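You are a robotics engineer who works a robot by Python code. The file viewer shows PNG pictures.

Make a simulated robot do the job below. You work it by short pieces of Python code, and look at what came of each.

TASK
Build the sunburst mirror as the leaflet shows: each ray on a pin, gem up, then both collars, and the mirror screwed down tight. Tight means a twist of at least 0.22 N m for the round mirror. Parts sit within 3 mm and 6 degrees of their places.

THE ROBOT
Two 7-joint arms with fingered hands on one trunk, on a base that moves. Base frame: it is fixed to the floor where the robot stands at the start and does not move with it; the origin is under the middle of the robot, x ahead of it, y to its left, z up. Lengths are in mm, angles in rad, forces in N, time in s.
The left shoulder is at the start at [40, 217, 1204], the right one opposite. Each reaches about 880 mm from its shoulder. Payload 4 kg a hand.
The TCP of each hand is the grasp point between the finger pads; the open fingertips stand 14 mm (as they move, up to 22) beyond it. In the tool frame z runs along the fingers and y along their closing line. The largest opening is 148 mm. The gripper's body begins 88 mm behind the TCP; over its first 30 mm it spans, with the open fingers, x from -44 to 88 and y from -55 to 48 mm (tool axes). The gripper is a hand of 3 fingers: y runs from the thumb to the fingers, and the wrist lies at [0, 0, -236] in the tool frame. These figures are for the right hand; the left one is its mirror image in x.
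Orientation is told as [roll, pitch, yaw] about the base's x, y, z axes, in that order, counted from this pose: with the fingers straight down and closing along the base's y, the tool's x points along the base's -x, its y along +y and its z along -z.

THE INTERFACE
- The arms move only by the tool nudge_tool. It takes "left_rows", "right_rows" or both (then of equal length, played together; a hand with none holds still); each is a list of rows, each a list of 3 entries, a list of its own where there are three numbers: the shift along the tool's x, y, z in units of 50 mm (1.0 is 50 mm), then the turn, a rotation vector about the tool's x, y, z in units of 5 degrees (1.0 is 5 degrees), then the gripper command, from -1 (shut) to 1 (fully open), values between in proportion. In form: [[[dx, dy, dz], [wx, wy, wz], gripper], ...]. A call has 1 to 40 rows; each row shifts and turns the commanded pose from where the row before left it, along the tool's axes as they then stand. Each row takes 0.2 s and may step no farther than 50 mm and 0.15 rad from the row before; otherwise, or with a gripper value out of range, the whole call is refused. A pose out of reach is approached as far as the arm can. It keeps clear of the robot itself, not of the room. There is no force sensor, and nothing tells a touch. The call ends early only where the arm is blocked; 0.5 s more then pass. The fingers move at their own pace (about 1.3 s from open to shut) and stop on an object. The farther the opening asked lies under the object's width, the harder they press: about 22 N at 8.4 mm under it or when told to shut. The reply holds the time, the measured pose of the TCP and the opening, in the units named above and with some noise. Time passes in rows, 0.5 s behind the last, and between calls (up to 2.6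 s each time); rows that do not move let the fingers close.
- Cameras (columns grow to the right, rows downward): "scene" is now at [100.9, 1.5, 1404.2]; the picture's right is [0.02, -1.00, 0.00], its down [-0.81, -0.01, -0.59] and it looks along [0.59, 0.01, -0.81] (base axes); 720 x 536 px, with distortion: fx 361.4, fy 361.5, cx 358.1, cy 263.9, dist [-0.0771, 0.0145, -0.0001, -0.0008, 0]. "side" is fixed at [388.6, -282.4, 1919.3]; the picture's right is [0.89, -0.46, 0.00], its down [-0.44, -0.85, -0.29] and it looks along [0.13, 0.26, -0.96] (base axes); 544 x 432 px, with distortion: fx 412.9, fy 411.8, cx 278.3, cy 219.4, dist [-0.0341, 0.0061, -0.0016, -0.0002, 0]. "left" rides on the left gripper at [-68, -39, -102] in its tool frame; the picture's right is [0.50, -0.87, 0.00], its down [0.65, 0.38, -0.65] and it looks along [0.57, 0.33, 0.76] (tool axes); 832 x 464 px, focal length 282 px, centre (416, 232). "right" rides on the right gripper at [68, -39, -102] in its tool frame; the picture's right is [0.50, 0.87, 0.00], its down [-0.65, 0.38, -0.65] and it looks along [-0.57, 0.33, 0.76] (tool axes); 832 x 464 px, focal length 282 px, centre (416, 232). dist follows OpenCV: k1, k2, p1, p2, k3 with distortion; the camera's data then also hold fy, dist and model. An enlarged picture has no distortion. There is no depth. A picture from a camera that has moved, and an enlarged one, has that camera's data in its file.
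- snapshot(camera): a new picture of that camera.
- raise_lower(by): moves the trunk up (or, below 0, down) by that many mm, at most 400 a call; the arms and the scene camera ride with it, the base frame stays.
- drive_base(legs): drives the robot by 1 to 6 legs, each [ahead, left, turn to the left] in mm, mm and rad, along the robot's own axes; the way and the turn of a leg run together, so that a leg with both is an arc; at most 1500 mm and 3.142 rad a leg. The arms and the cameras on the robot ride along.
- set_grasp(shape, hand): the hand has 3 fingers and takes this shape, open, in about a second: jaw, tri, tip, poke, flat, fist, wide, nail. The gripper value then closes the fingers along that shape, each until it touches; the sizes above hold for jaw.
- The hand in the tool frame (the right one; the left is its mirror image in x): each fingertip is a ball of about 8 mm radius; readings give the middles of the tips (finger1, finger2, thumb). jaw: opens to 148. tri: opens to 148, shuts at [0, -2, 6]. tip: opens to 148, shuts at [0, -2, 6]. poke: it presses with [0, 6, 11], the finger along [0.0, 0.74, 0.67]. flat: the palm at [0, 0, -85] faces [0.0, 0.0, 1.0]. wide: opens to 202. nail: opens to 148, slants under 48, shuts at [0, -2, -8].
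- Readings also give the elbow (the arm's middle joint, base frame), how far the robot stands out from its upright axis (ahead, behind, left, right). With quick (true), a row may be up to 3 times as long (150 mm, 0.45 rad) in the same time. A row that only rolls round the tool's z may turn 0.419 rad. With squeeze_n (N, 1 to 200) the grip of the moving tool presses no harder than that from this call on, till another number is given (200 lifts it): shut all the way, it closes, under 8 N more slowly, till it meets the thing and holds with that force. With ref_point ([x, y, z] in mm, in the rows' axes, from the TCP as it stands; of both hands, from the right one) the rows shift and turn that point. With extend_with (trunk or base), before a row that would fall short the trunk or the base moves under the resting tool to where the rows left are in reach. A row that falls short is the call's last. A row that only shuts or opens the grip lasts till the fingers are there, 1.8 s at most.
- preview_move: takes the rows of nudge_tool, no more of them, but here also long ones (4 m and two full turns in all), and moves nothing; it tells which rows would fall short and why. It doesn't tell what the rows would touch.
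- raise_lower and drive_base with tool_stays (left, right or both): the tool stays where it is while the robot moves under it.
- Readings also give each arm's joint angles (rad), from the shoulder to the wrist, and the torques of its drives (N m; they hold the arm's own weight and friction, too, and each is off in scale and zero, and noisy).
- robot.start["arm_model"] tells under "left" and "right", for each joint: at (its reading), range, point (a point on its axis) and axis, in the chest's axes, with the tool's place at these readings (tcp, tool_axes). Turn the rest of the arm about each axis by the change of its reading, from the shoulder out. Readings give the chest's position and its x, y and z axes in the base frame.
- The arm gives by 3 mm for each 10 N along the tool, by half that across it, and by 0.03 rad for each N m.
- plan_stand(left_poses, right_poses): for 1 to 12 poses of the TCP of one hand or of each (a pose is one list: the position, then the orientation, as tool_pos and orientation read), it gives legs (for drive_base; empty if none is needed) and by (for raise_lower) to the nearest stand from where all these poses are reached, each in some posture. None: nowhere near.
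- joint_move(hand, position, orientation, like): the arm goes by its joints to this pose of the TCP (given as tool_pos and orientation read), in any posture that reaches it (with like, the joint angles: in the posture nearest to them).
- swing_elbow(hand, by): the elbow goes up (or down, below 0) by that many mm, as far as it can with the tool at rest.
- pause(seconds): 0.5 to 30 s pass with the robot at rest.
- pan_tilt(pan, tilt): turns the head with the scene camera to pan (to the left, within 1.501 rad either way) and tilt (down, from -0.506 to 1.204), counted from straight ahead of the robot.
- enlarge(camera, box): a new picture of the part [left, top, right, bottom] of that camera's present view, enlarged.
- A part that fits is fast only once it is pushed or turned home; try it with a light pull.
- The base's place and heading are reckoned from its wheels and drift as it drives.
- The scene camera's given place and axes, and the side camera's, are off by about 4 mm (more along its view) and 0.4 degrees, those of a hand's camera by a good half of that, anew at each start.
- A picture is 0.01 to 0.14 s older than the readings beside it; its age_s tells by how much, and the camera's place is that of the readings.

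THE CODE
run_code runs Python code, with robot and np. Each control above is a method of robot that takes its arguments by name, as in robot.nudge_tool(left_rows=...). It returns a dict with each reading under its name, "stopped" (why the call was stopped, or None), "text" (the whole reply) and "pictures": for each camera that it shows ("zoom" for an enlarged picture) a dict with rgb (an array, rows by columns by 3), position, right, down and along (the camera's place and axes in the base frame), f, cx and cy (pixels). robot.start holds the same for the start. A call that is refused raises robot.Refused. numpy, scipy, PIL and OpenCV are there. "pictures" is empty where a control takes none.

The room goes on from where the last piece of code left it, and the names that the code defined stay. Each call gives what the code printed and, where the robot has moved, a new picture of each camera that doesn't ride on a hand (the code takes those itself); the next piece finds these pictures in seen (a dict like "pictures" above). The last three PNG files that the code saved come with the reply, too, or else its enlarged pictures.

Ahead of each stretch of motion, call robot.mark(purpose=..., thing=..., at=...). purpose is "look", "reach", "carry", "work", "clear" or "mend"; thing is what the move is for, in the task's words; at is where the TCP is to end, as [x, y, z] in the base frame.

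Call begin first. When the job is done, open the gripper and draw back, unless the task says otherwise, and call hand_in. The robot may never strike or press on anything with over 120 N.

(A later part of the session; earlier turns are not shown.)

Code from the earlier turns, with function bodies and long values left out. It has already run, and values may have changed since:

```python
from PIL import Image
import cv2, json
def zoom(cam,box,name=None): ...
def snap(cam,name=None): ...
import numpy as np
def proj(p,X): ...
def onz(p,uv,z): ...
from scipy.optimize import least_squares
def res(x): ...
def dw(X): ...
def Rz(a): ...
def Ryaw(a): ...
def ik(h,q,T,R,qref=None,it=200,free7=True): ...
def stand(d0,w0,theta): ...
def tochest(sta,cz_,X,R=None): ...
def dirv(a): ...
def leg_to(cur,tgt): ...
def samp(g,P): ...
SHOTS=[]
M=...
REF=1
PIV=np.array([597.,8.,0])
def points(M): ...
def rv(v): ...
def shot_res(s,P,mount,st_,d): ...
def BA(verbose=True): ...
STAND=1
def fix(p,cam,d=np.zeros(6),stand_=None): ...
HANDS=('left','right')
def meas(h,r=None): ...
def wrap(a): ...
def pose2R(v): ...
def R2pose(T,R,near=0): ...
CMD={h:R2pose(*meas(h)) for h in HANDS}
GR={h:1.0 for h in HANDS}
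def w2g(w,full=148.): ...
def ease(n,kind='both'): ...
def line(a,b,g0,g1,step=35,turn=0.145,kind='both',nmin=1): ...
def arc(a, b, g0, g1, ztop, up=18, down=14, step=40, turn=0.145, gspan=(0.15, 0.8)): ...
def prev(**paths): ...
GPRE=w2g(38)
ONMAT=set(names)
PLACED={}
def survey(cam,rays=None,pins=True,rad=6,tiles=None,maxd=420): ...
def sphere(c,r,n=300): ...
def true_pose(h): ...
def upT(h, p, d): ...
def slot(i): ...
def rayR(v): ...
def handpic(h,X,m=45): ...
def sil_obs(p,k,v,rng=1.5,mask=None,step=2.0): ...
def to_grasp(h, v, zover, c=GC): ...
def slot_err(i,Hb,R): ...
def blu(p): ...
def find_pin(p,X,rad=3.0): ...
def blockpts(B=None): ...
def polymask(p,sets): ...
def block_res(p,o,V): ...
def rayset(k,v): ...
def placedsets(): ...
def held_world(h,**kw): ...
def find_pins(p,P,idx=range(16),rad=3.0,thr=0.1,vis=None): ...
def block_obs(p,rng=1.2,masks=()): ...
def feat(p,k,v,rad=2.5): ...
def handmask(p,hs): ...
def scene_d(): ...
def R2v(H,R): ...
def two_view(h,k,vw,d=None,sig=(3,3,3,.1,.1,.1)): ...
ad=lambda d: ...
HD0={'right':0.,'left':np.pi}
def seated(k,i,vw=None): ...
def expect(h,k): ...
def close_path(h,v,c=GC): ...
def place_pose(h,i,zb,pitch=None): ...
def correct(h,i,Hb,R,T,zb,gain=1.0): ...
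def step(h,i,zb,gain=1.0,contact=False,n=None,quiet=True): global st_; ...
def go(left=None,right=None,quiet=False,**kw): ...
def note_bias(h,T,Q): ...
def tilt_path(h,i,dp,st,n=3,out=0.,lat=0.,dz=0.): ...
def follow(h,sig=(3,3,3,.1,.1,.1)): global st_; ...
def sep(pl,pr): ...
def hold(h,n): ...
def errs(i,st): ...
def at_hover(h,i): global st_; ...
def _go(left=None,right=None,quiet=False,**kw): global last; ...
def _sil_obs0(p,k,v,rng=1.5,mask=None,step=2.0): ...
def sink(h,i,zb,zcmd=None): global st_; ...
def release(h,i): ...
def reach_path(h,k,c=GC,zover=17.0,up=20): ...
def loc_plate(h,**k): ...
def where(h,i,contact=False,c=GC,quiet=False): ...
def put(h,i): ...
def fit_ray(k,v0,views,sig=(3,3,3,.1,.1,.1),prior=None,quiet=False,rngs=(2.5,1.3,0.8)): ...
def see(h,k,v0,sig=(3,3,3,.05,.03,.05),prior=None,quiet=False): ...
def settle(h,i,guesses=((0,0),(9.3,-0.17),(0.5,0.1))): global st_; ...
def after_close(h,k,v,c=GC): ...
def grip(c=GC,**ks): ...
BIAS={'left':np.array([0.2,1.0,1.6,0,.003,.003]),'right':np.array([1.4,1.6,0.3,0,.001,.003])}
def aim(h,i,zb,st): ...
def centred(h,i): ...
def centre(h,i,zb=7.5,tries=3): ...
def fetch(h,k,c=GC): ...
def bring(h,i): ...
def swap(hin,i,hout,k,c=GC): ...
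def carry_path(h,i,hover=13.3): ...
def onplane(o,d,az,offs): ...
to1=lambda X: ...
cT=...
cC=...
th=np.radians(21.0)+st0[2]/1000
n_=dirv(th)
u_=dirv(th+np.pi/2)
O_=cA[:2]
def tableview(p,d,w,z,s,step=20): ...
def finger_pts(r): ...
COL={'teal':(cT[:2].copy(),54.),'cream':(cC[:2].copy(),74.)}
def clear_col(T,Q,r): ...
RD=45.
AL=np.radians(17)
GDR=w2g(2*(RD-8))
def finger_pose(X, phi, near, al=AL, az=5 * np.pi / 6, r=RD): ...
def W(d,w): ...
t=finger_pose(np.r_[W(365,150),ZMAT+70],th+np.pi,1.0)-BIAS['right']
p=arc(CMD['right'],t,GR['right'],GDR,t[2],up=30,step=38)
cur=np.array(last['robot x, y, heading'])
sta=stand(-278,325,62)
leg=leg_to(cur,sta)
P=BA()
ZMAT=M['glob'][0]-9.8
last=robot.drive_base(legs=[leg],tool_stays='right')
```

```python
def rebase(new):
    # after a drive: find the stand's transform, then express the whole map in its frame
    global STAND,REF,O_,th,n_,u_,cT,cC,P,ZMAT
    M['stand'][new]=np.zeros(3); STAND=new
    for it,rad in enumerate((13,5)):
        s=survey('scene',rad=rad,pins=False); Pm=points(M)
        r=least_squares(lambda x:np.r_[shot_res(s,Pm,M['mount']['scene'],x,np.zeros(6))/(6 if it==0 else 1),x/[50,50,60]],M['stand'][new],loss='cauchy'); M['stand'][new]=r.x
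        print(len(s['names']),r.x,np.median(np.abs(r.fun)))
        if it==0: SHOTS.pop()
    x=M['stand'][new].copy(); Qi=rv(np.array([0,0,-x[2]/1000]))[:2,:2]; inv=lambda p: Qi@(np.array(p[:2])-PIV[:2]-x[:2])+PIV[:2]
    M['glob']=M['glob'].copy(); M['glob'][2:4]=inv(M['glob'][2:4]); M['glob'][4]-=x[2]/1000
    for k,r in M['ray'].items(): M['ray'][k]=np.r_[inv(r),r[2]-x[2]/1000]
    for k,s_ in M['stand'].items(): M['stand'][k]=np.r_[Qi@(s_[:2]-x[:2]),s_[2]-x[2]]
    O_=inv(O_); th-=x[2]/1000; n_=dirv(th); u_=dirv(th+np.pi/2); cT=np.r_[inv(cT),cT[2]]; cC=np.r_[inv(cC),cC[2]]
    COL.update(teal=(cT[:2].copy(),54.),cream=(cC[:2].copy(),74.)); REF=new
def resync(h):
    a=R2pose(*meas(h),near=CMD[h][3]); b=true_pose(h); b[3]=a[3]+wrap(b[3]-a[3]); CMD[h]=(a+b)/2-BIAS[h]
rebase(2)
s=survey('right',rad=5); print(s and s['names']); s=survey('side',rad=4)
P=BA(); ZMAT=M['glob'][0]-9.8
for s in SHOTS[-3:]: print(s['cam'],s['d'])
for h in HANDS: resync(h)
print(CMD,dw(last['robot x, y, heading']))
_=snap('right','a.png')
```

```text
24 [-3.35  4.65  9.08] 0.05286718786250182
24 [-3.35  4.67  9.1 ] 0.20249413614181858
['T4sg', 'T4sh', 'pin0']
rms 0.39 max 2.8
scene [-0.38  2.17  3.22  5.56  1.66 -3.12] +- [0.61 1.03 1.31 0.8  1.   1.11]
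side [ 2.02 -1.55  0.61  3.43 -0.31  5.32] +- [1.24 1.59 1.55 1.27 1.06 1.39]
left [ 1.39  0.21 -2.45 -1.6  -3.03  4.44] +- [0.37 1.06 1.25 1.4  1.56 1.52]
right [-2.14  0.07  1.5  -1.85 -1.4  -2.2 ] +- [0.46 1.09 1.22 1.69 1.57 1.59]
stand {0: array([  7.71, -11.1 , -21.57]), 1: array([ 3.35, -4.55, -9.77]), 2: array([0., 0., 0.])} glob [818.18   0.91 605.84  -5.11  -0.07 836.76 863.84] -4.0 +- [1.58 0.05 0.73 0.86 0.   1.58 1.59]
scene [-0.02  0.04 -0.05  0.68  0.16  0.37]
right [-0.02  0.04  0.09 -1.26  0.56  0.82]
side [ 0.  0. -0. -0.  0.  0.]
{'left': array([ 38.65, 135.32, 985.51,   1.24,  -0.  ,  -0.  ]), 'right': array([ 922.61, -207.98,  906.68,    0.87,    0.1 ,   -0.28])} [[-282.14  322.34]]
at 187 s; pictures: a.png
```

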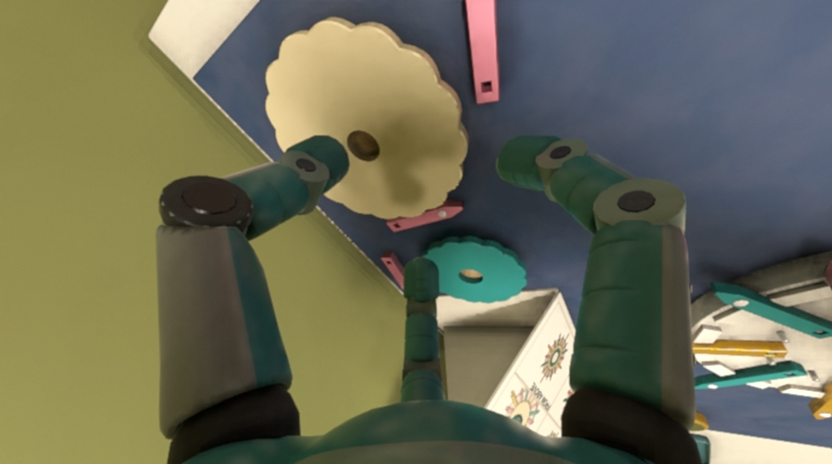

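```python
def expect(h,k):
    T,Q=upT(h,snap(h),np.zeros(6)); r=M['ray'][k]
    v=R2v(Q.T@(np.r_[r[:2],M['glob'][0]]-T),Q.T@Rz(r[2])); v[3]=HD0[h]+wrap(v[3]-HD0[h]); return v
def fingermask(p,r=19.,T=np.zeros(3),Q=np.eye(3)):
    m=np.zeros(p['rgb'].shape[:2],np.uint8); F=finger_pts(r).reshape(3,13,3)
    for f in F:
        top=np.r_[f[0,:2]/np.linalg.norm(f[0,:2])*40,90]
        for c1,c2,r1,r2 in ((f[0],f[7],11.7,11.7),(f[7],f[12],11.5,13),(f[12],top,13.5,13)):
            X=np.vstack([sphere(c1,r1,60),sphere(c2,r2,60)])@Q.T+T; X=X[(X-p['position'])@p['along']>5]
            if len(X)>3: cv2.fillConvexPoly(m,cv2.convexHull(np.clip(proj(p,X),-5000,5000).astype(np.int32)),1)
    m=m.astype(np.float32); return lambda U: samp(m,U)<0.1
def ray_on_mat(h,k,r0=None,sig=(4,4,.6,.1,.004,.01),side=True):
    # flat ray seen by the hand camera, in that camera's own estimate of the map
    if r0 is not None: M['ray'][k]=np.array(r0,float)
    r=M['ray'][k]; v0=np.r_[r[:2],M['glob'][0],r[2],0,0]; T,Q=upT(h,snap(h),np.zeros(6))
    p=fix(handpic(h,(rayset(k,v0)-T)@Q,22),h); best=None
    for rngs in ((2.5,1.3,.8),(5,3,1.5,.8)):
        v=fit_ray(k,v0,[(p,fingermask(p,8+last[h+'_width']/2,T,Q))],sig,rngs=rngs)
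        if best is None or fit_ray.score>best[0]: best=(fit_ray.score,v,fit_ray.vis,fit_ray.q)
    _,v,fit_ray.vis,fit_ray.q=best
    print(k,'at',dw(v)[0].round(1),'z %.1f'%(v[2]-M['glob'][0]),'heading %.1f'%np.degrees(wrap(v[3]-th)),'moved',(v-v0)[:2].round(1),fit_ray.q); return v,T,Q
def lowpt(T,Q,phi,az=5*np.pi/6): return T+Q@np.r_[RD*dirv(az),-6]+np.r_[2.5*dirv(phi),-9.0]
ZTOP=M['glob'][0]+0.2; phi=th+np.pi
t=finger_pose(np.r_[M['ray']['P5'][:2],ZTOP+5],phi,CMD['right'][3]); print(clear_col(t[:3]-[0,0,6],pose2R(t)@np.diag([-1.,1,-1]),RD))
robot.mark(purpose='reach',thing='pink ray',at=t[:3].tolist())
t=t-BIAS['right']; m=t+[0,0,14,0,0,0]
go(right=line(CMD['right'],m,GDR,GDR,step=20,kind='in')+line(m,t,GDR,GDR,step=9,kind='out'))
v,T,Q=ray_on_mat('right','P5'); print('tip - hole',lowpt(T,Q,phi)-v[:3])
Image.fromarray(fit_ray.vis[0]).save('a.png')
```

```text
{'teal': 59.6, 'cream': 5.5}
right t=189 [ 944.7 -210.6  850.2] yaw 49.7 err [ 1.8  1.4 -0.8] [-2. -3.  5.] w 73.6 q [ 0.94  1.96 -1.72  1.78 -2.01  0.74  1.95]
P5 at [378.6 134.5] z -0.0 heading -106.1 moved [-0.6 -0. ] ([48], [0.02], [])
tip - hole [-1.21 -0.62  4.71]
at 189 s; pictures: scene, side, a.png
```

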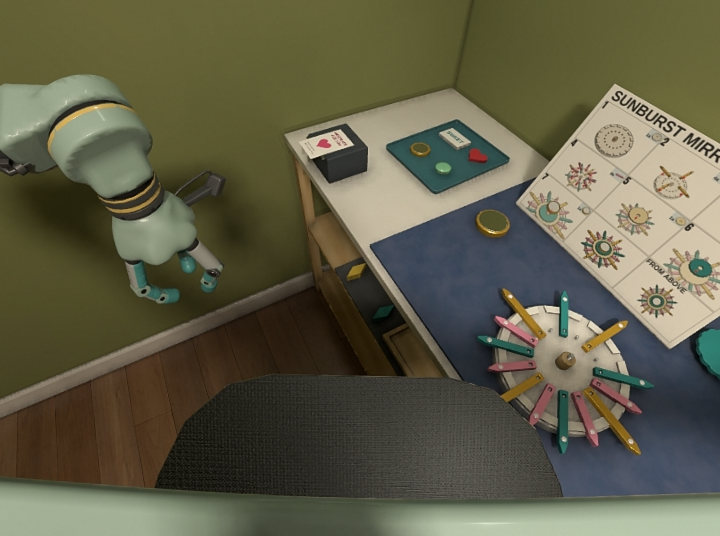

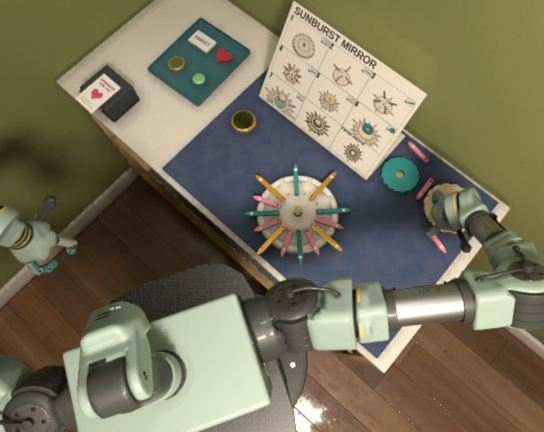

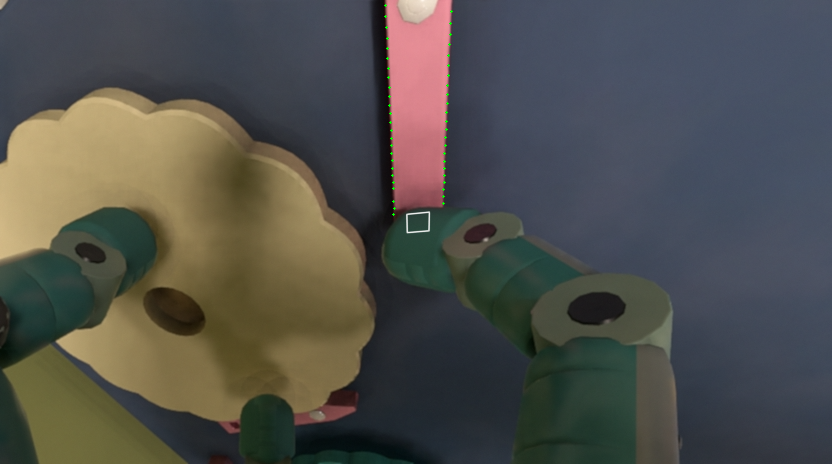

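```python
def drag_path(c0,pts,step=11):
    # through the points (offsets in the table's d, w), smooth
    Pn=np.array([[0,0]]+[list(p) for p in pts],float); L=np.r_[0,np.cumsum(np.linalg.norm(np.diff(Pn,axis=0),axis=1))]; n=2
    while np.diff(np.r_[0,ease(n)]).max()*L[-1]>step: n+=1
    return [(c0+np.r_[np.interp(s,L,Pn[:,0])*n_+np.interp(s,L,Pn[:,1])*u_,0,0,0,0],GR['right']) for s in ease(n)*L[-1]]
e=lowpt(T,Q,phi)-v[:3]; c1=CMD['right']+np.r_[-0.7*e[:2],-e[2]-1.9,0,0,0]
p=[(c1+[0,0,3,0,0,0],GDR),(c1,GDR),(c1,GDR)]+drag_path(c1,[(-45,0)])
robot.mark(purpose='work',thing='pink ray',at=p[-1][0][:3].tolist())
go(right=p); print(last['right_fingertips'])
_=snap('right','a.png'); _=zoom('side',[385,165,485,245],'b.png')
```

```text
right t=191 [ 903.7 -224.8  846.3] yaw 49.7 err [2.3 2.  1.9] [-1. -3.  5.] w 73.7 q [ 0.95  2.01 -1.78  1.94 -2.2   0.73  2.16]
[[39.3, 22.6, 6.5], [-39.5, 22.5, 5.8], [0.0, -45.2, 5.4]]
at 191 s; pictures: scene, side, a.png, b.png
```

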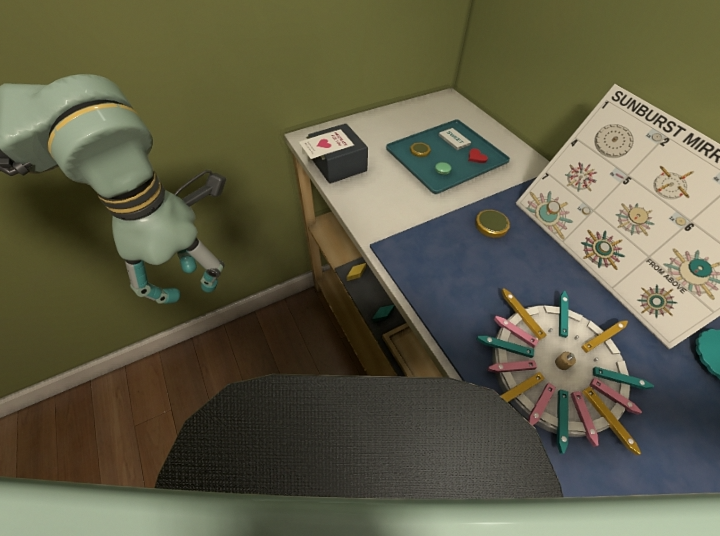

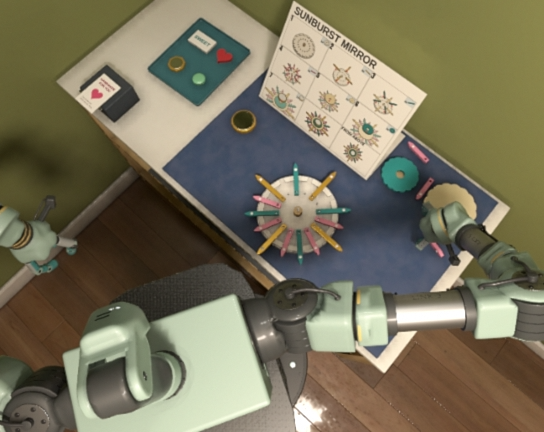

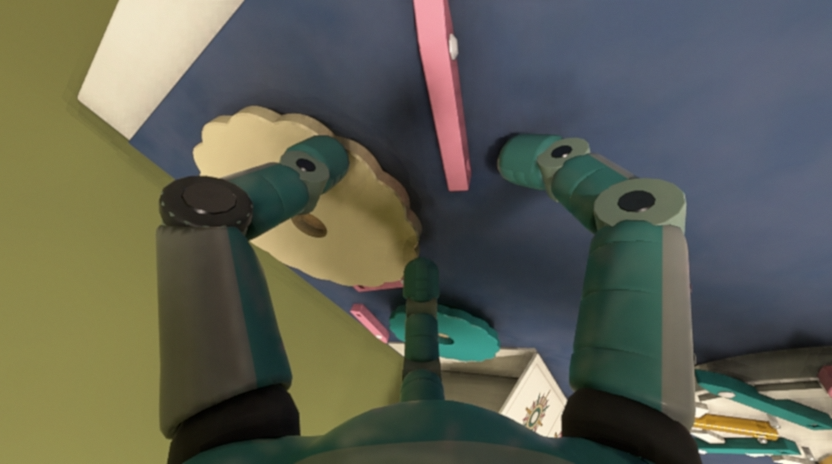

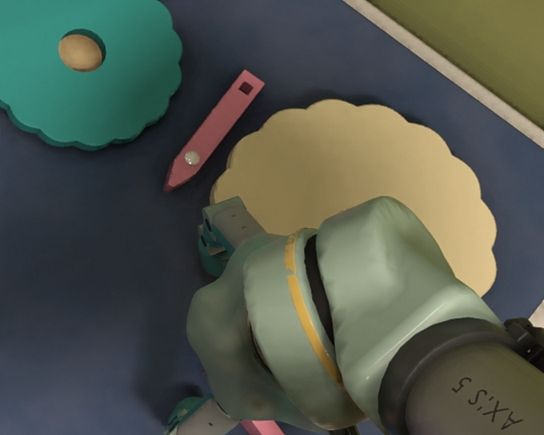

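```python
ONMAT.discard('P5')
pa=fix(snap('right'),'right'); A=onz(pa,[(447,190),(466,190)],ZMAT+13); print('P5 end',dw(A))
pp_=fix(zoom('right',[330,0,610,215]),'right'); Image.fromarray(pp_['rgb']).save('b.png')
v=np.r_[W(368,137),ZMAT+6.45,M['ray']['P5'][2],0,-np.pi/2]; print(rayR(v)[:,2]@np.r_[n_,0]); best=None
for dd in (-8,-4,0):
  for dh in (-.1,0,.1,.2):
    try: u=fit_ray('P5',v+np.r_[dd*n_,0,dh,0,0],[(pp_,None)],sig=(6,6,.3,.2,.005,.02),rngs=(5,3,1.5,.8))
    except Exception: continue
    if best is None or fit_ray.score>best[0]: best=(fit_ray.score,u,fit_ray.vis,fit_ray.q)
vP5=best[1]; print(dw(vP5),np.degrees(vP5[3]-th),np.degrees(vP5[4:]),best[3]); Image.fromarray(best[2][0]).save('b.png')
t=finger_pose(np.r_[M['ray']['P7'][:2],ZTOP+5],phi,CMD['right'][3]); FU=np.diag([-1.,1,-1])
for dd,ww in ((0,0),(-15,2),(-35,4),(-60,4),(-90,5)): print(clear_col(t[:3]+np.r_[dd*n_+ww*u_,-6],pose2R(t)@FU,RD))
robot.mark(purpose='reach',thing='pink ray',at=t[:3].tolist())
t=t-BIAS['right']; m=t+[0,0,16,0,0,0]
p=arc(CMD['right'],m,GDR,GDR,m[2]+6,up=26,step=30); go(right=p[:-1]+[(m-[0,0,f,0,0,0],GDR) for f in (3,11,16)])
v,T,Q=ray_on_mat('right','P7'); print('tip - hole',lowpt(T,Q,phi)-v[:3])
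Image.fromarray(fit_ray.vis[0]).save('a.png')
```

```text
P5 end [[374.76 140.76]
 [365.69 143.87]]
0.9596937608470323
[[371.78 133.34]] -106.94112407405069 [  0.   -90.22] ([100], [0.03], [])
{'teal': 21.8, 'cream': 8.6}
{'teal': 15.4, 'cream': 7.5}
{'teal': 9.9, 'cream': 8.3}
{'teal': 10.0, 'cream': 7.3}
{'teal': 7.3, 'cream': 7.3}
right t=194 [1032.7  -85.6  851.4] yaw 49.7 err [1.9 3.5 0.4] [-2. -3.  5.] w 73.7 q [ 0.87  1.6  -1.38  1.22 -1.87  1.03  1.54]
P7 at [504.8 221.9] z 0.0 heading -178.0 moved [0.7 2. ] ([95], [0.04], [])
tip - hole [0.88 0.78 5.93]
at 194 s; pictures: scene, side, b.png, a.png
```

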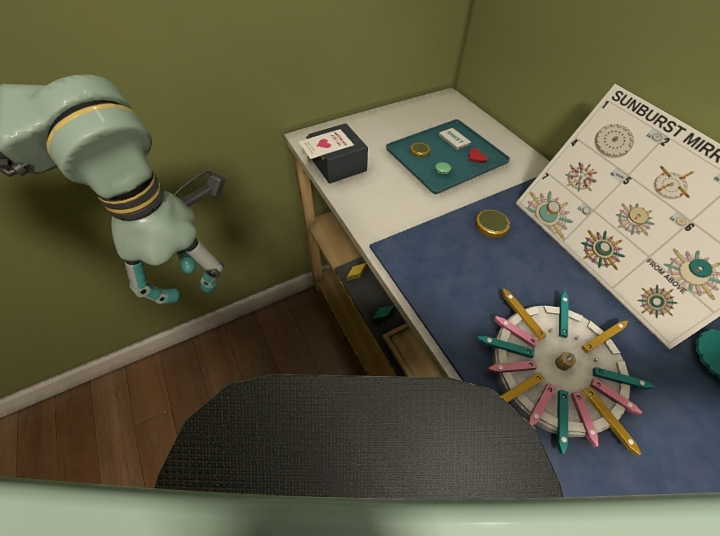

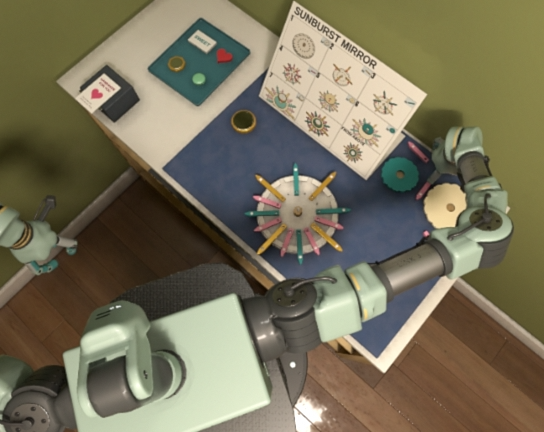

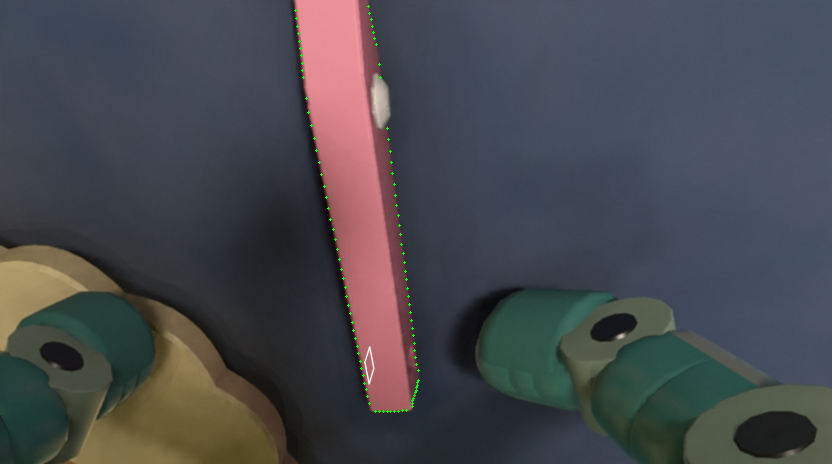

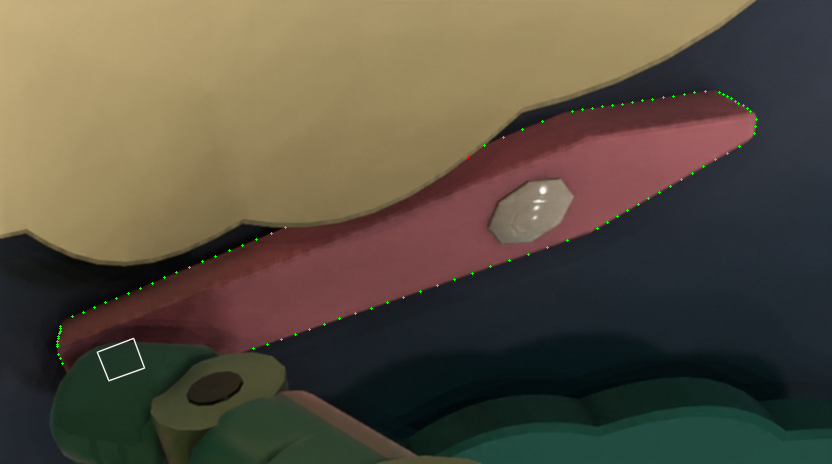

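```python
e=lowpt(T,Q,phi)-v[:3]; c1=CMD['right']+np.r_[-0.8*e[:2],-e[2]-1.8,0,0,0]
p=[(c1+[0,0,3,0,0,0],GDR),(c1,GDR),(c1,GDR)]+drag_path(c1,[(-35,0.5)],step=9)
robot.mark(purpose='work',thing='pink ray',at=p[-1][0][:3].tolist())
go(right=p); print(last['right_fingertips'])
r0=v[[0,1,3]]+np.r_[-33*n_,0]
v,T,Q=ray_on_mat('right','P7',r0); print('tip - hole',lowpt(T,Q,phi)-v[:3])
Image.fromarray(fit_ray.vis[0]).save('a.png')
```

```text
right t=196 [ 999.5 -100.   845.9] yaw 49.7 err [2.5 1.1 2.7] [-2. -2.  7.] w 73.3 q [ 0.83  1.68 -1.41  1.42 -1.92  0.96  1.73]
[[37.9, 22.0, 5.9], [-39.5, 22.5, 5.8], [0.0, -45.2, 5.4]]
P7 at [478.2 217.9] z 0.2 heading -179.2 moved [ 7.4 -1.6] ([95], [0.03], [0.91, 0.97])
tip - hole [-9.2  -1.79 -0.13]
at 196 s; pictures: scene, side, a.png
```

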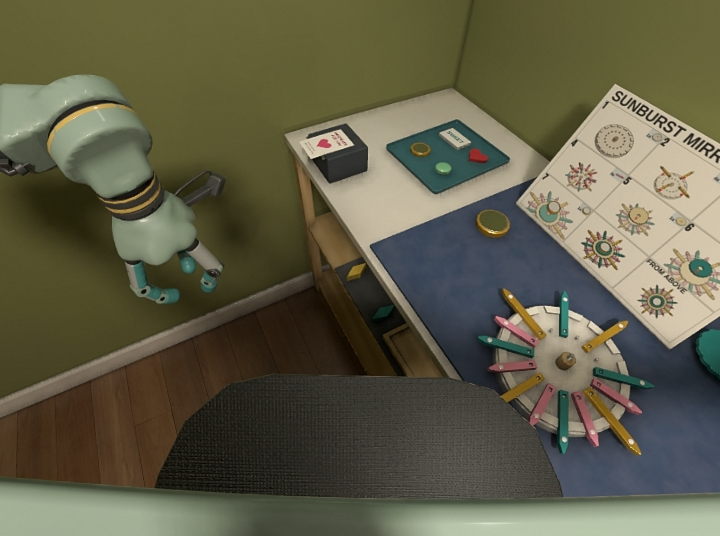

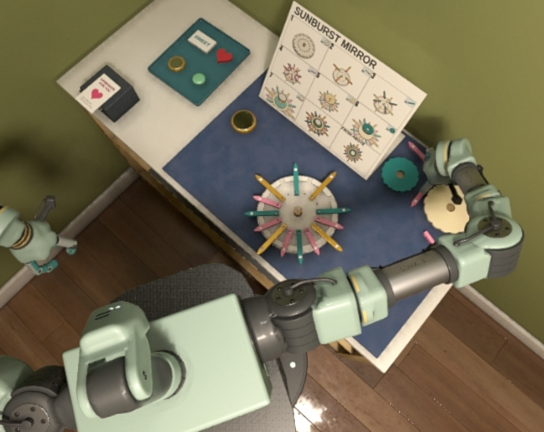

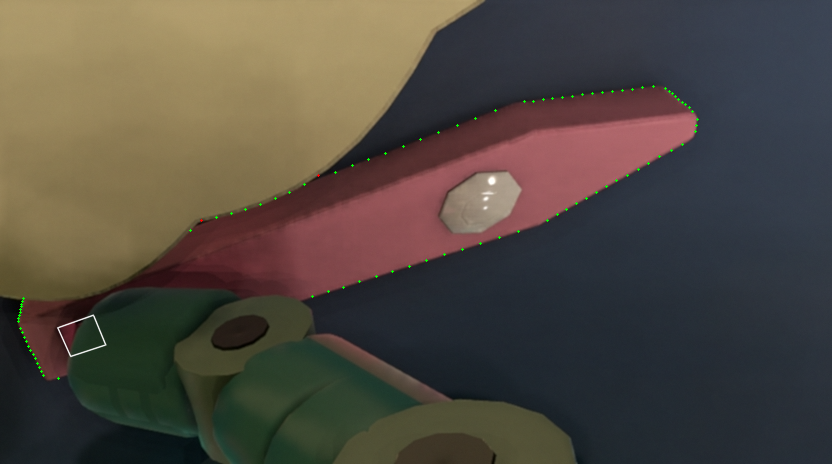

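```python
M['ray']['P7']=v[[0,1,3]].copy(); c1=CMD['right'].copy()
p=drag_path(c1,[(-48,0)],step=9)
robot.mark(purpose='work',thing='pink ray',at=p[-1][0][:3].tolist())
go(right=p)
def find_along(h,k,r0,dirn,rng):
    best=None
    for s in rng:
        import io,contextlib
        with contextlib.redirect_stdout(io.StringIO()):
            try: v,T,Q=ray_on_mat(h,k,r0+np.r_[s*dirn,0])
            except Exception: continue
        sc_=fit_ray.q[0][0]*np.exp(-(fit_ray.q[1][0]/.2)**2)+8*sum(np.exp(-(e/.8)**2) for e in fit_ray.q[2])
        if best is None or sc_>best[0]: best=(sc_,v,T,Q,fit_ray.vis,fit_ray.q)
    _,v,T,Q,fit_ray.vis,fit_ray.q=best; M['ray'][k]=v[[0,1,3]].copy()
    print(k,'at',dw(v)[0].round(1),'heading %.1f'%np.degrees(wrap(v[3]-th)),fit_ray.q); return v,T,Q
v,T,Q=find_along('right','P7',M['ray']['P7'].copy(),-n_,range(6,52,8)); print('tip - hole',(lowpt(T,Q,phi)-v[:3])@rayR(v))
Image.fromarray(fit_ray.vis[0]).save('a.png')
```

```text
right t=199 [ 953.5 -114.9  847.3] yaw 49.6 err [1.7 2.5 4.1] [-3. -3.  8.] w 73.8 q [ 0.81  1.77 -1.44  1.66 -2.04  0.93  1.94]
P7 at [446.7 219.9] heading 179.4 ([108], [0.04], [0.23])
tip - hole [26.25 -1.59  0.91]
at 199 s; pictures: scene, side, a.png
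```

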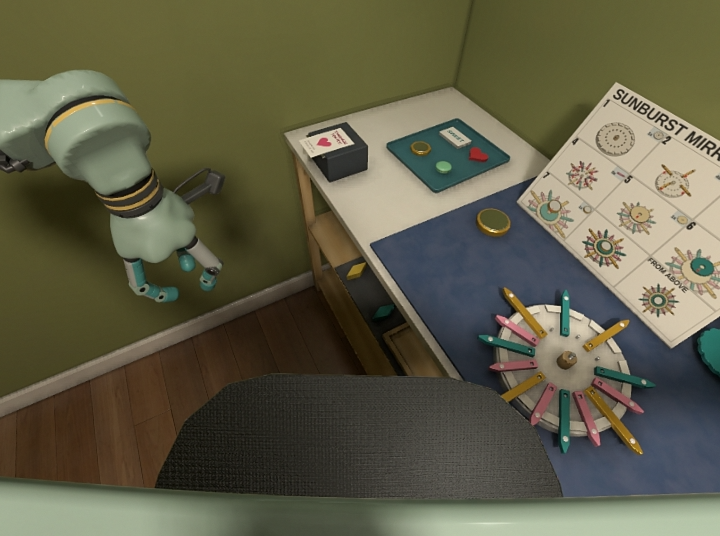

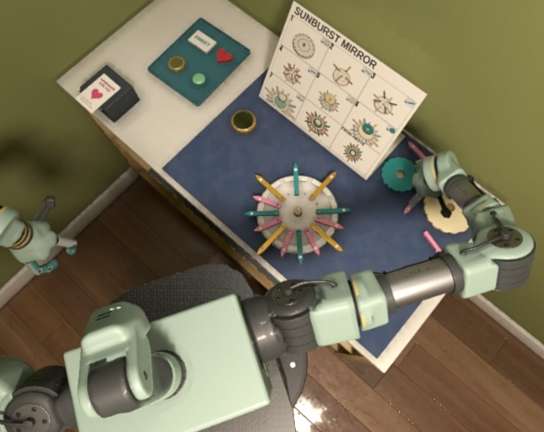

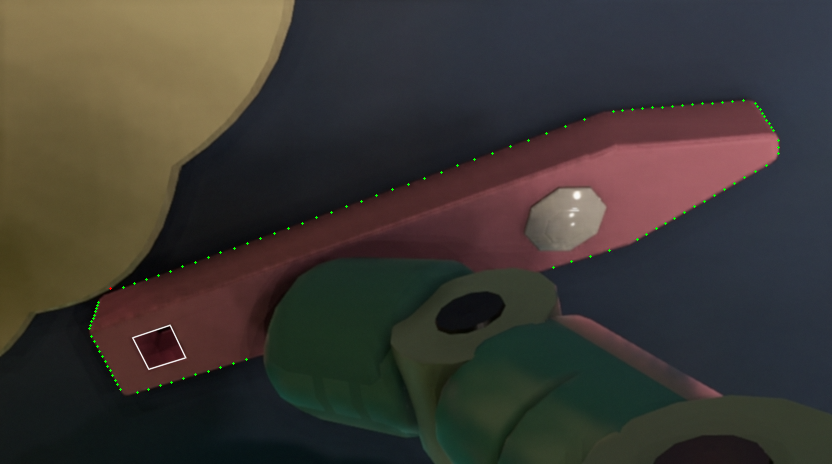

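```python
p=drag_path(CMD['right'].copy(),[(-72,-0.5)],step=12)
robot.mark(purpose='work',thing='pink ray',at=p[-1][0][:3].tolist())
go(right=p)
v,T,Q=find_along('right','P7',M['ray']['P7'].copy(),-n_,range(26,76,8)); print('tip - hole',(lowpt(T,Q,phi)-v[:3])@rayR(v))
Image.fromarray(fit_ray.vis[0]).save('a.png')
H,a=M['ray']['P7'][:2],M['ray']['P7'][2]
for hd in (0,np.pi):
    y=a-hd; print(hd,clear_col(np.r_[H+40*dirv(a)+Rz(y)[:2,1]*4.75,ZMAT+15],Rz(y),27))
```

```text
right t=201 [ 884.7 -139.3  845.1] yaw 49.6 err [0.5 2.9 1.9] [-4. -3. 11.] w 74.1 q [ 0.79  1.86 -1.5   1.96 -2.26  0.92  2.26]
P7 at [395.7 219.7] heading -179.6 ([107], [0.04], [0.23])
tip - hole [47.46 -1.09  0.73]
0 {'teal': 44.0, 'cream': 12.6}
3.141592653589793 {'teal': 16.8, 'cream': 38.6}
at 201 s; pictures: scene, side, a.png
```

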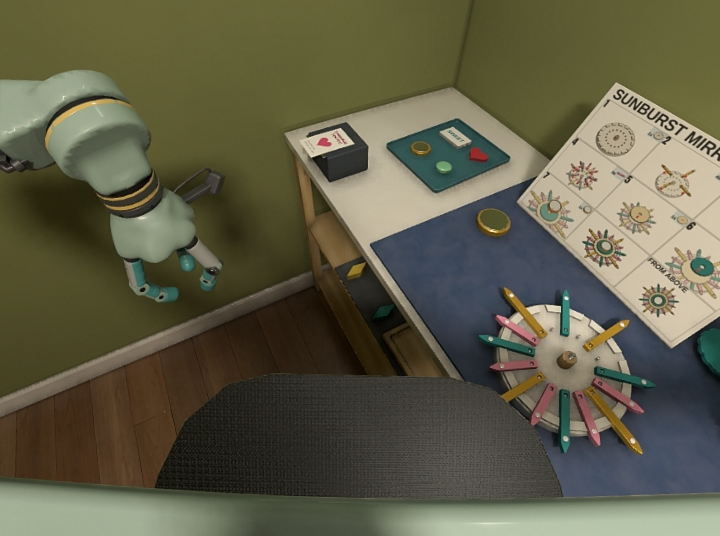

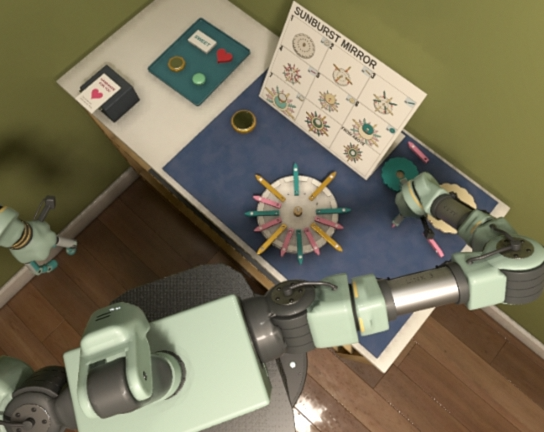

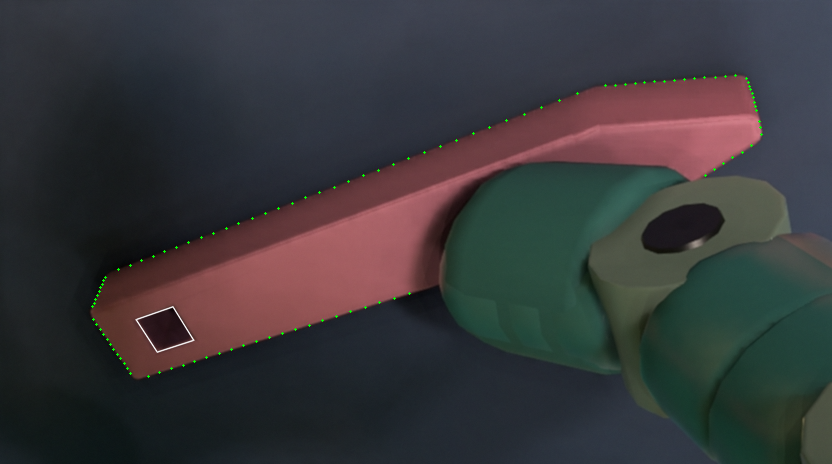

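```python
def cap_pose(X,phi,near,al,az,r):
    y=near+wrap(phi-az-near); w=al*dirv(phi+np.pi/2); Q=rv(np.r_[w,0])@Rz(y)
    return np.r_[np.array(X)-(Q@np.r_[(r+2.5)*dirv(az),-4.5]-[0,0,10.5]),y,w]
def hand_pts(h,r):
    # centres and radii of balls that cover the hand, z up
    sg=-1 if h=='right' else 1; F=finger_pts(r); L=[(x,11.) for x in F]
    for az in (np.pi/6,5*np.pi/6,-np.pi/2):
        L+=[(np.r_[rr*dirv(az),z],14.) for rr,z in ((np.interp(r,[26,82],[48,62]),62),(40,85),(36,105))]
    L+=[(np.array([0,0,z]),rr) for z,rr in ((105,42),(130,40),(160,34),(200,42),(236,50))]
    e=np.array([sg*0.866,-0.5,0]); L+=[(e*rr+[0,0,z],q) for rr,z,q in ((85,108,22),(60,118,12),(75,135,10),(55,145,10))]
    return np.array([x for x,q in L]),np.array([q for x,q in L])
def room(h,pose,r):
    X,q=hand_pts(h,r); X=pose[:3]+X@(pose2R(pose)@FU).T; D=dw(X)
    wall=(620-D[:,0]-q).min()
    # leaflet: tent with its open side at w=361
    z=np.clip(X[:,2],808,1072); lo=388+(z-808)*148/264; hi=590-(z-808)*50/264
    dd=np.maximum(np.maximum((lo-D[:,0])*0.87,D[:,0]-hi),0); dw_=np.maximum(361-D[:,1],0); dz=np.maximum(X[:,2]-1072,0)
    return dict(wall=round(float(wall)),leaflet=round(float((np.sqrt(dd**2+dw_**2+dz**2)-q).min())),**clear_col(pose[:3],pose2R(pose)@FU,r))
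H8,a8=M['ray']['P8'][:2].copy(),M['ray']['P8'][2]; phi8=th+np.radians(-85); AL8=np.radians(25)
t8=cap_pose(np.r_[H8+27*dirv(a8),ZTOP],phi8,CMD['right'][3],AL8,-np.pi/2,27); print(t8,np.degrees(t8[3]))
for s in (0,30,60,90): print(s,room('right',t8-np.r_[s*dirv(a8),0,0,0,0],27))
for s in (40,50,60,70):
  for hd in (0,np.pi):
    y=a8-hd; print('grasp',s,round(hd),room('right',np.r_[H8+(40-s)*dirv(a8)+Rz(y)[:2,1]*4.75,ZMAT+15,y,0,0],27))
t=t8+[0,0,5,0,0,0]-BIAS['right']; m=t+[0,0,18,0,0,0]
p=arc(CMD['right'],m,GDR,GPRE,m[2]+8,up=26,step=28); p=p[:-1]+[(m-[0,0,f,0,0,0],GPRE) for f in (3,12,18)]
print([tuple(room('right',v+BIAS['right'],8+74*(g+1)/2).values()) for v,g in p]); print(prev(right=p+[(p[-1][0]-np.r_[90*dirv(a8),7,0,0,0],GPRE)])[:400])
q0=np.array(last['right_joint angles']); T_,R_=tochest(np.array(last['robot x, y, heading']),last['chest position'][2],t[:3],pose2R(t)); q,e,pts=ik('right',q0,T_,R_,qref=q0); print(q,e)
Image.fromarray(np.zeros((8,8,3),np.uint8)).save('a.png')
```

```text
[1002.97   11.73  845.43    0.43    0.4     0.18] 24.79989608375765
0 {'wall': 8, 'leaflet': 9, 'teal': 20.9, 'cream': 75.6}
30 {'wall': 13, 'leaflet': 38, 'teal': 10.7, 'cream': 51.7}
60 {'wall': 18, 'leaflet': 67, 'teal': 9.6, 'cream': 30.6}
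90 {'wall': 23, 'leaflet': 96, 'teal': 16.7, 'cream': 10.5}
grasp 40 0 {'wall': 9, 'leaflet': 26, 'teal': 12.3, 'cream': 33.2}
grasp 40 3 {'wall': 14, 'leaflet': -12, 'teal': -3.9, 'cream': 57.5}
grasp 50 0 {'wall': 11, 'leaflet': 36, 'teal': 9.3, 'cream': 23.9}
grasp 50 3 {'wall': 16, 'leaflet': -2, 'teal': -1.7, 'cream': 49.7}
grasp 60 0 {'wall': 12, 'leaflet': 46, 'teal': 7.5, 'cream': 14.9}
grasp 60 3 {'wall': 18, 'leaflet': 8, 'teal': 1.9, 'cream': 42.1}
grasp 70 0 {'wall': 14, 'leaflet': 56, 'teal': 7.1, 'cream': 5.9}
grasp 70 3 {'wall': 19, 'leaflet': 18, 'teal': 6.9, 'cream': 34.8}
[(194, 80, 10.8, 10.8), (194, 81, 19.9, 19.9), (194, 82, 31.6, 31.6), (185, 77, 33.9, 31.8), (167, 68, 38.4, 32.1), (142, 59, 28.7, 30.3), (117, 50, 26.9, 33.0), (91, 40, 25.6, 44.2), (64, 30, 24.8, 57.2), (37, 20, 27.8, 72.4), (18, 12, 33.8, 81.5), (8, 9, 35.2, 84.5), (8, 9, 28.2, 80.0), (8, 9, 24.0, 77.4)]
every row is in reach
right fingertips at the last pose, as now bent (base frame): [[973.0, -71.0, 848.0], [1045.0, -39.0, 848.0], [1036.0, -111.0, 819.0]]
[ 1.11  1.11 -1.46  0.1  -1.35  1.66  0.91] 4.184621110715666
at 201 s; pictures: scene, side, a.png
```

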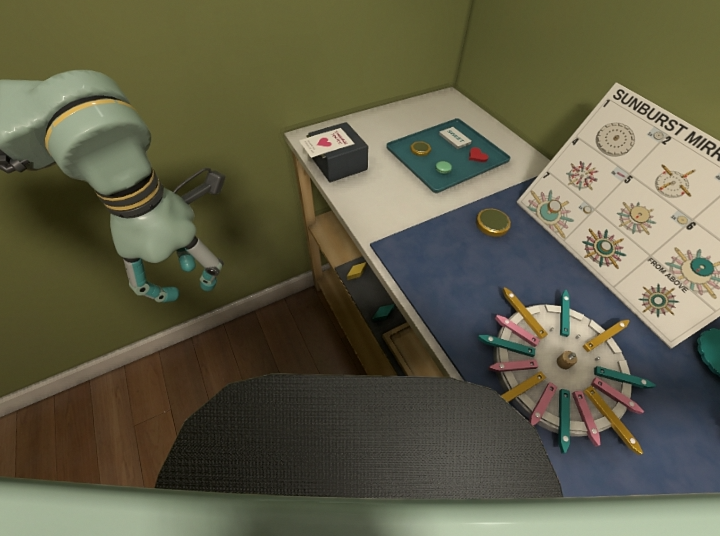

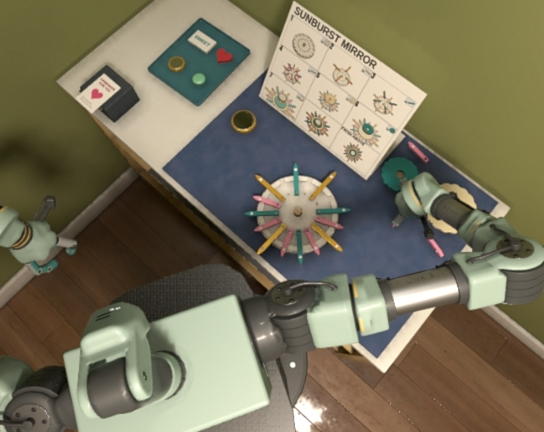

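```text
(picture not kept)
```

```python
sta=np.array(last['robot x, y, heading']); q0=np.array(last['right_joint angles'])
def qfor(xy,yaw,cz_=None,z=835,qr=None):
    T_,R_=tochest(sta,cz_ or last['chest position'][2],[xy[0],xy[1],z],Ryaw(CMD['right'][3])); q,e,pts=ik('right',q0,T_,R_,qref=q0 if qr is None else qr)
    return round(np.degrees(wrap(q[6]-(yaw-CMD['right'][3])))),round(e,1),q[:6].round(2),np.round(Rz(sta[2])@pts[3]+[sta[0],sta[1],cz_ or last['chest position'][2]])
for cz_ in (1210,1130):
  for i in (0,2,4):
    xy,a=slot(i); print(cz_,i,qfor(xy+40*dirv(a),a,cz_))
  print('centre',qfor(M['glob'][2:4],0,cz_,870))
  for k in ('P7','P5','P8'):
    r=M['ray'][k]; print(k,qfor(r[:2]+40*dirv(r[2]),r[2],cz_,823))
  print('teal',qfor(cT,0,cz_),'\ncream',qfor(cC,0,cz_))
for c in (36,38,40):
    print(c,room('right',np.r_[H8+c*dirv(a8)+Rz(a8)[:2,1]*6,ZMAT+15,a8,0,0],24))
Image.fromarray(np.zeros((8,8,3),np.uint8)).save('a.png')
```

```text
1210 0 (-173, np.float64(0.0), array([ 0.95,  1.42, -1.37,  2.02, -2.27,  1.48]), array([ 800., -257., 1167.]))
1210 2 (140, np.float64(0.0), array([ 1.02,  1.21, -1.33,  1.87, -2.32,  1.63]), array([ 786., -190., 1136.]))
1210 4 (102, np.float64(0.0), array([ 1.04,  1.04, -1.32,  1.89, -2.42,  1.75]), array([ 763., -137., 1113.]))
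centre (-163, np.float64(0.0), array([ 1.01,  1.28, -1.32,  2.28, -2.42,  1.75]), array([ 792., -210., 1146.]))
P7 (-44, np.float64(0.0), array([ 0.79,  1.76, -1.51,  1.77, -1.83,  1.  ]), array([ 792., -356., 1241.]))
P5 (-141, np.float64(0.0), array([ 0.69,  1.89, -1.69,  1.61, -1.39,  0.74]), array([ 779., -386., 1276.]))
P8 (-10, np.float64(7.7), array([ 1.16,  0.94, -1.49,  0.03, -1.79,  1.57]), array([ 746.,  -98., 1119.]))
teal (137, np.float64(0.0), array([ 0.95,  1.48, -1.37,  1.29, -1.9 ,  1.38]), array([ 802., -274., 1179.])) 
cream (115, np.float64(0.0), array([ 0.78,  1.68, -1.52,  1.15, -1.44,  1.12]), array([ 797., -336., 1220.]))
1130 0 (-180, np.float64(0.0), array([ 1.07,  1.48, -1.25,  2.1 , -2.23,  1.73]), array([ 802., -271., 1110.]))
1130 2 (134, np.float64(0.0), array([ 1.13,  1.26, -1.23,  1.95, -2.32,  1.88]), array([ 792., -196., 1081.]))
1130 4 (97, np.float64(0.0), array([ 1.16,  1.08, -1.23,  1.97, -2.41,  1.99]), array([ 770., -136., 1062.]))
centre (-169, np.float64(0.0), array([ 1.16,  1.3 , -1.19,  2.34, -2.32,  2.  ]), array([ 795., -210., 1092.]))
P7 (-51, np.float64(0.0), array([ 0.87,  1.89, -1.37,  1.86, -1.85,  1.26]), array([ 779., -389., 1190.]))
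P5 (-145, np.float64(0.0), array([ 0.77,  2.05, -1.55,  1.7 , -1.5 ,  1.  ]), array([ 755., -423., 1233.]))
P8 (-1, np.float64(0.0), array([ 1.29,  1.15, -1.34,  0.44, -2.14,  1.76]), array([ 780., -153., 1090.]))
teal (132, np.float64(0.0), array([ 1.06,  1.55, -1.25,  1.38, -2.04,  1.66]), array([ 802., -293., 1121.])) 
cream (114, np.float64(0.0), array([ 0.87,  1.8 , -1.37,  1.24, -1.65,  1.39]), array([ 789., -366., 1170.]))
36 {'wall': 5, 'leaflet': -9, 'teal': 7.6, 'cream': 67.7}
38 {'wall': 5, 'leaflet': -11, 'teal': 7.3, 'cream': 69.5}
40 {'wall': 5, 'leaflet': -11, 'teal': 7.1, 'cream': 71.4}
at 201 s; pictures: a.png
```

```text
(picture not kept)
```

```python
pr_=fix(snap('right'),'right'); v=pr_['rgb'].copy()
def W3(d,w,z): return np.r_[W(d,w),z]
for X in ([W3(388,361.5,809),W3(536,361.5,1072),W3(577,361.5,809),W3(388,361.5,809)],):
    pts=np.vstack([np.linspace(a,b,30) for a,b in zip(X[:-1],X[1:])])
    for u in proj(pr_,pts):
        if abs(u).max()<2000: cv2.circle(v,(int(u[0]),int(u[1])),1,(255,0,0),-1)
Image.fromarray(v).save('a.png')
_=zoom('side',[385,80,455,180],'b.png')
```

```text
at 201 s; pictures: a.png, b.png
```

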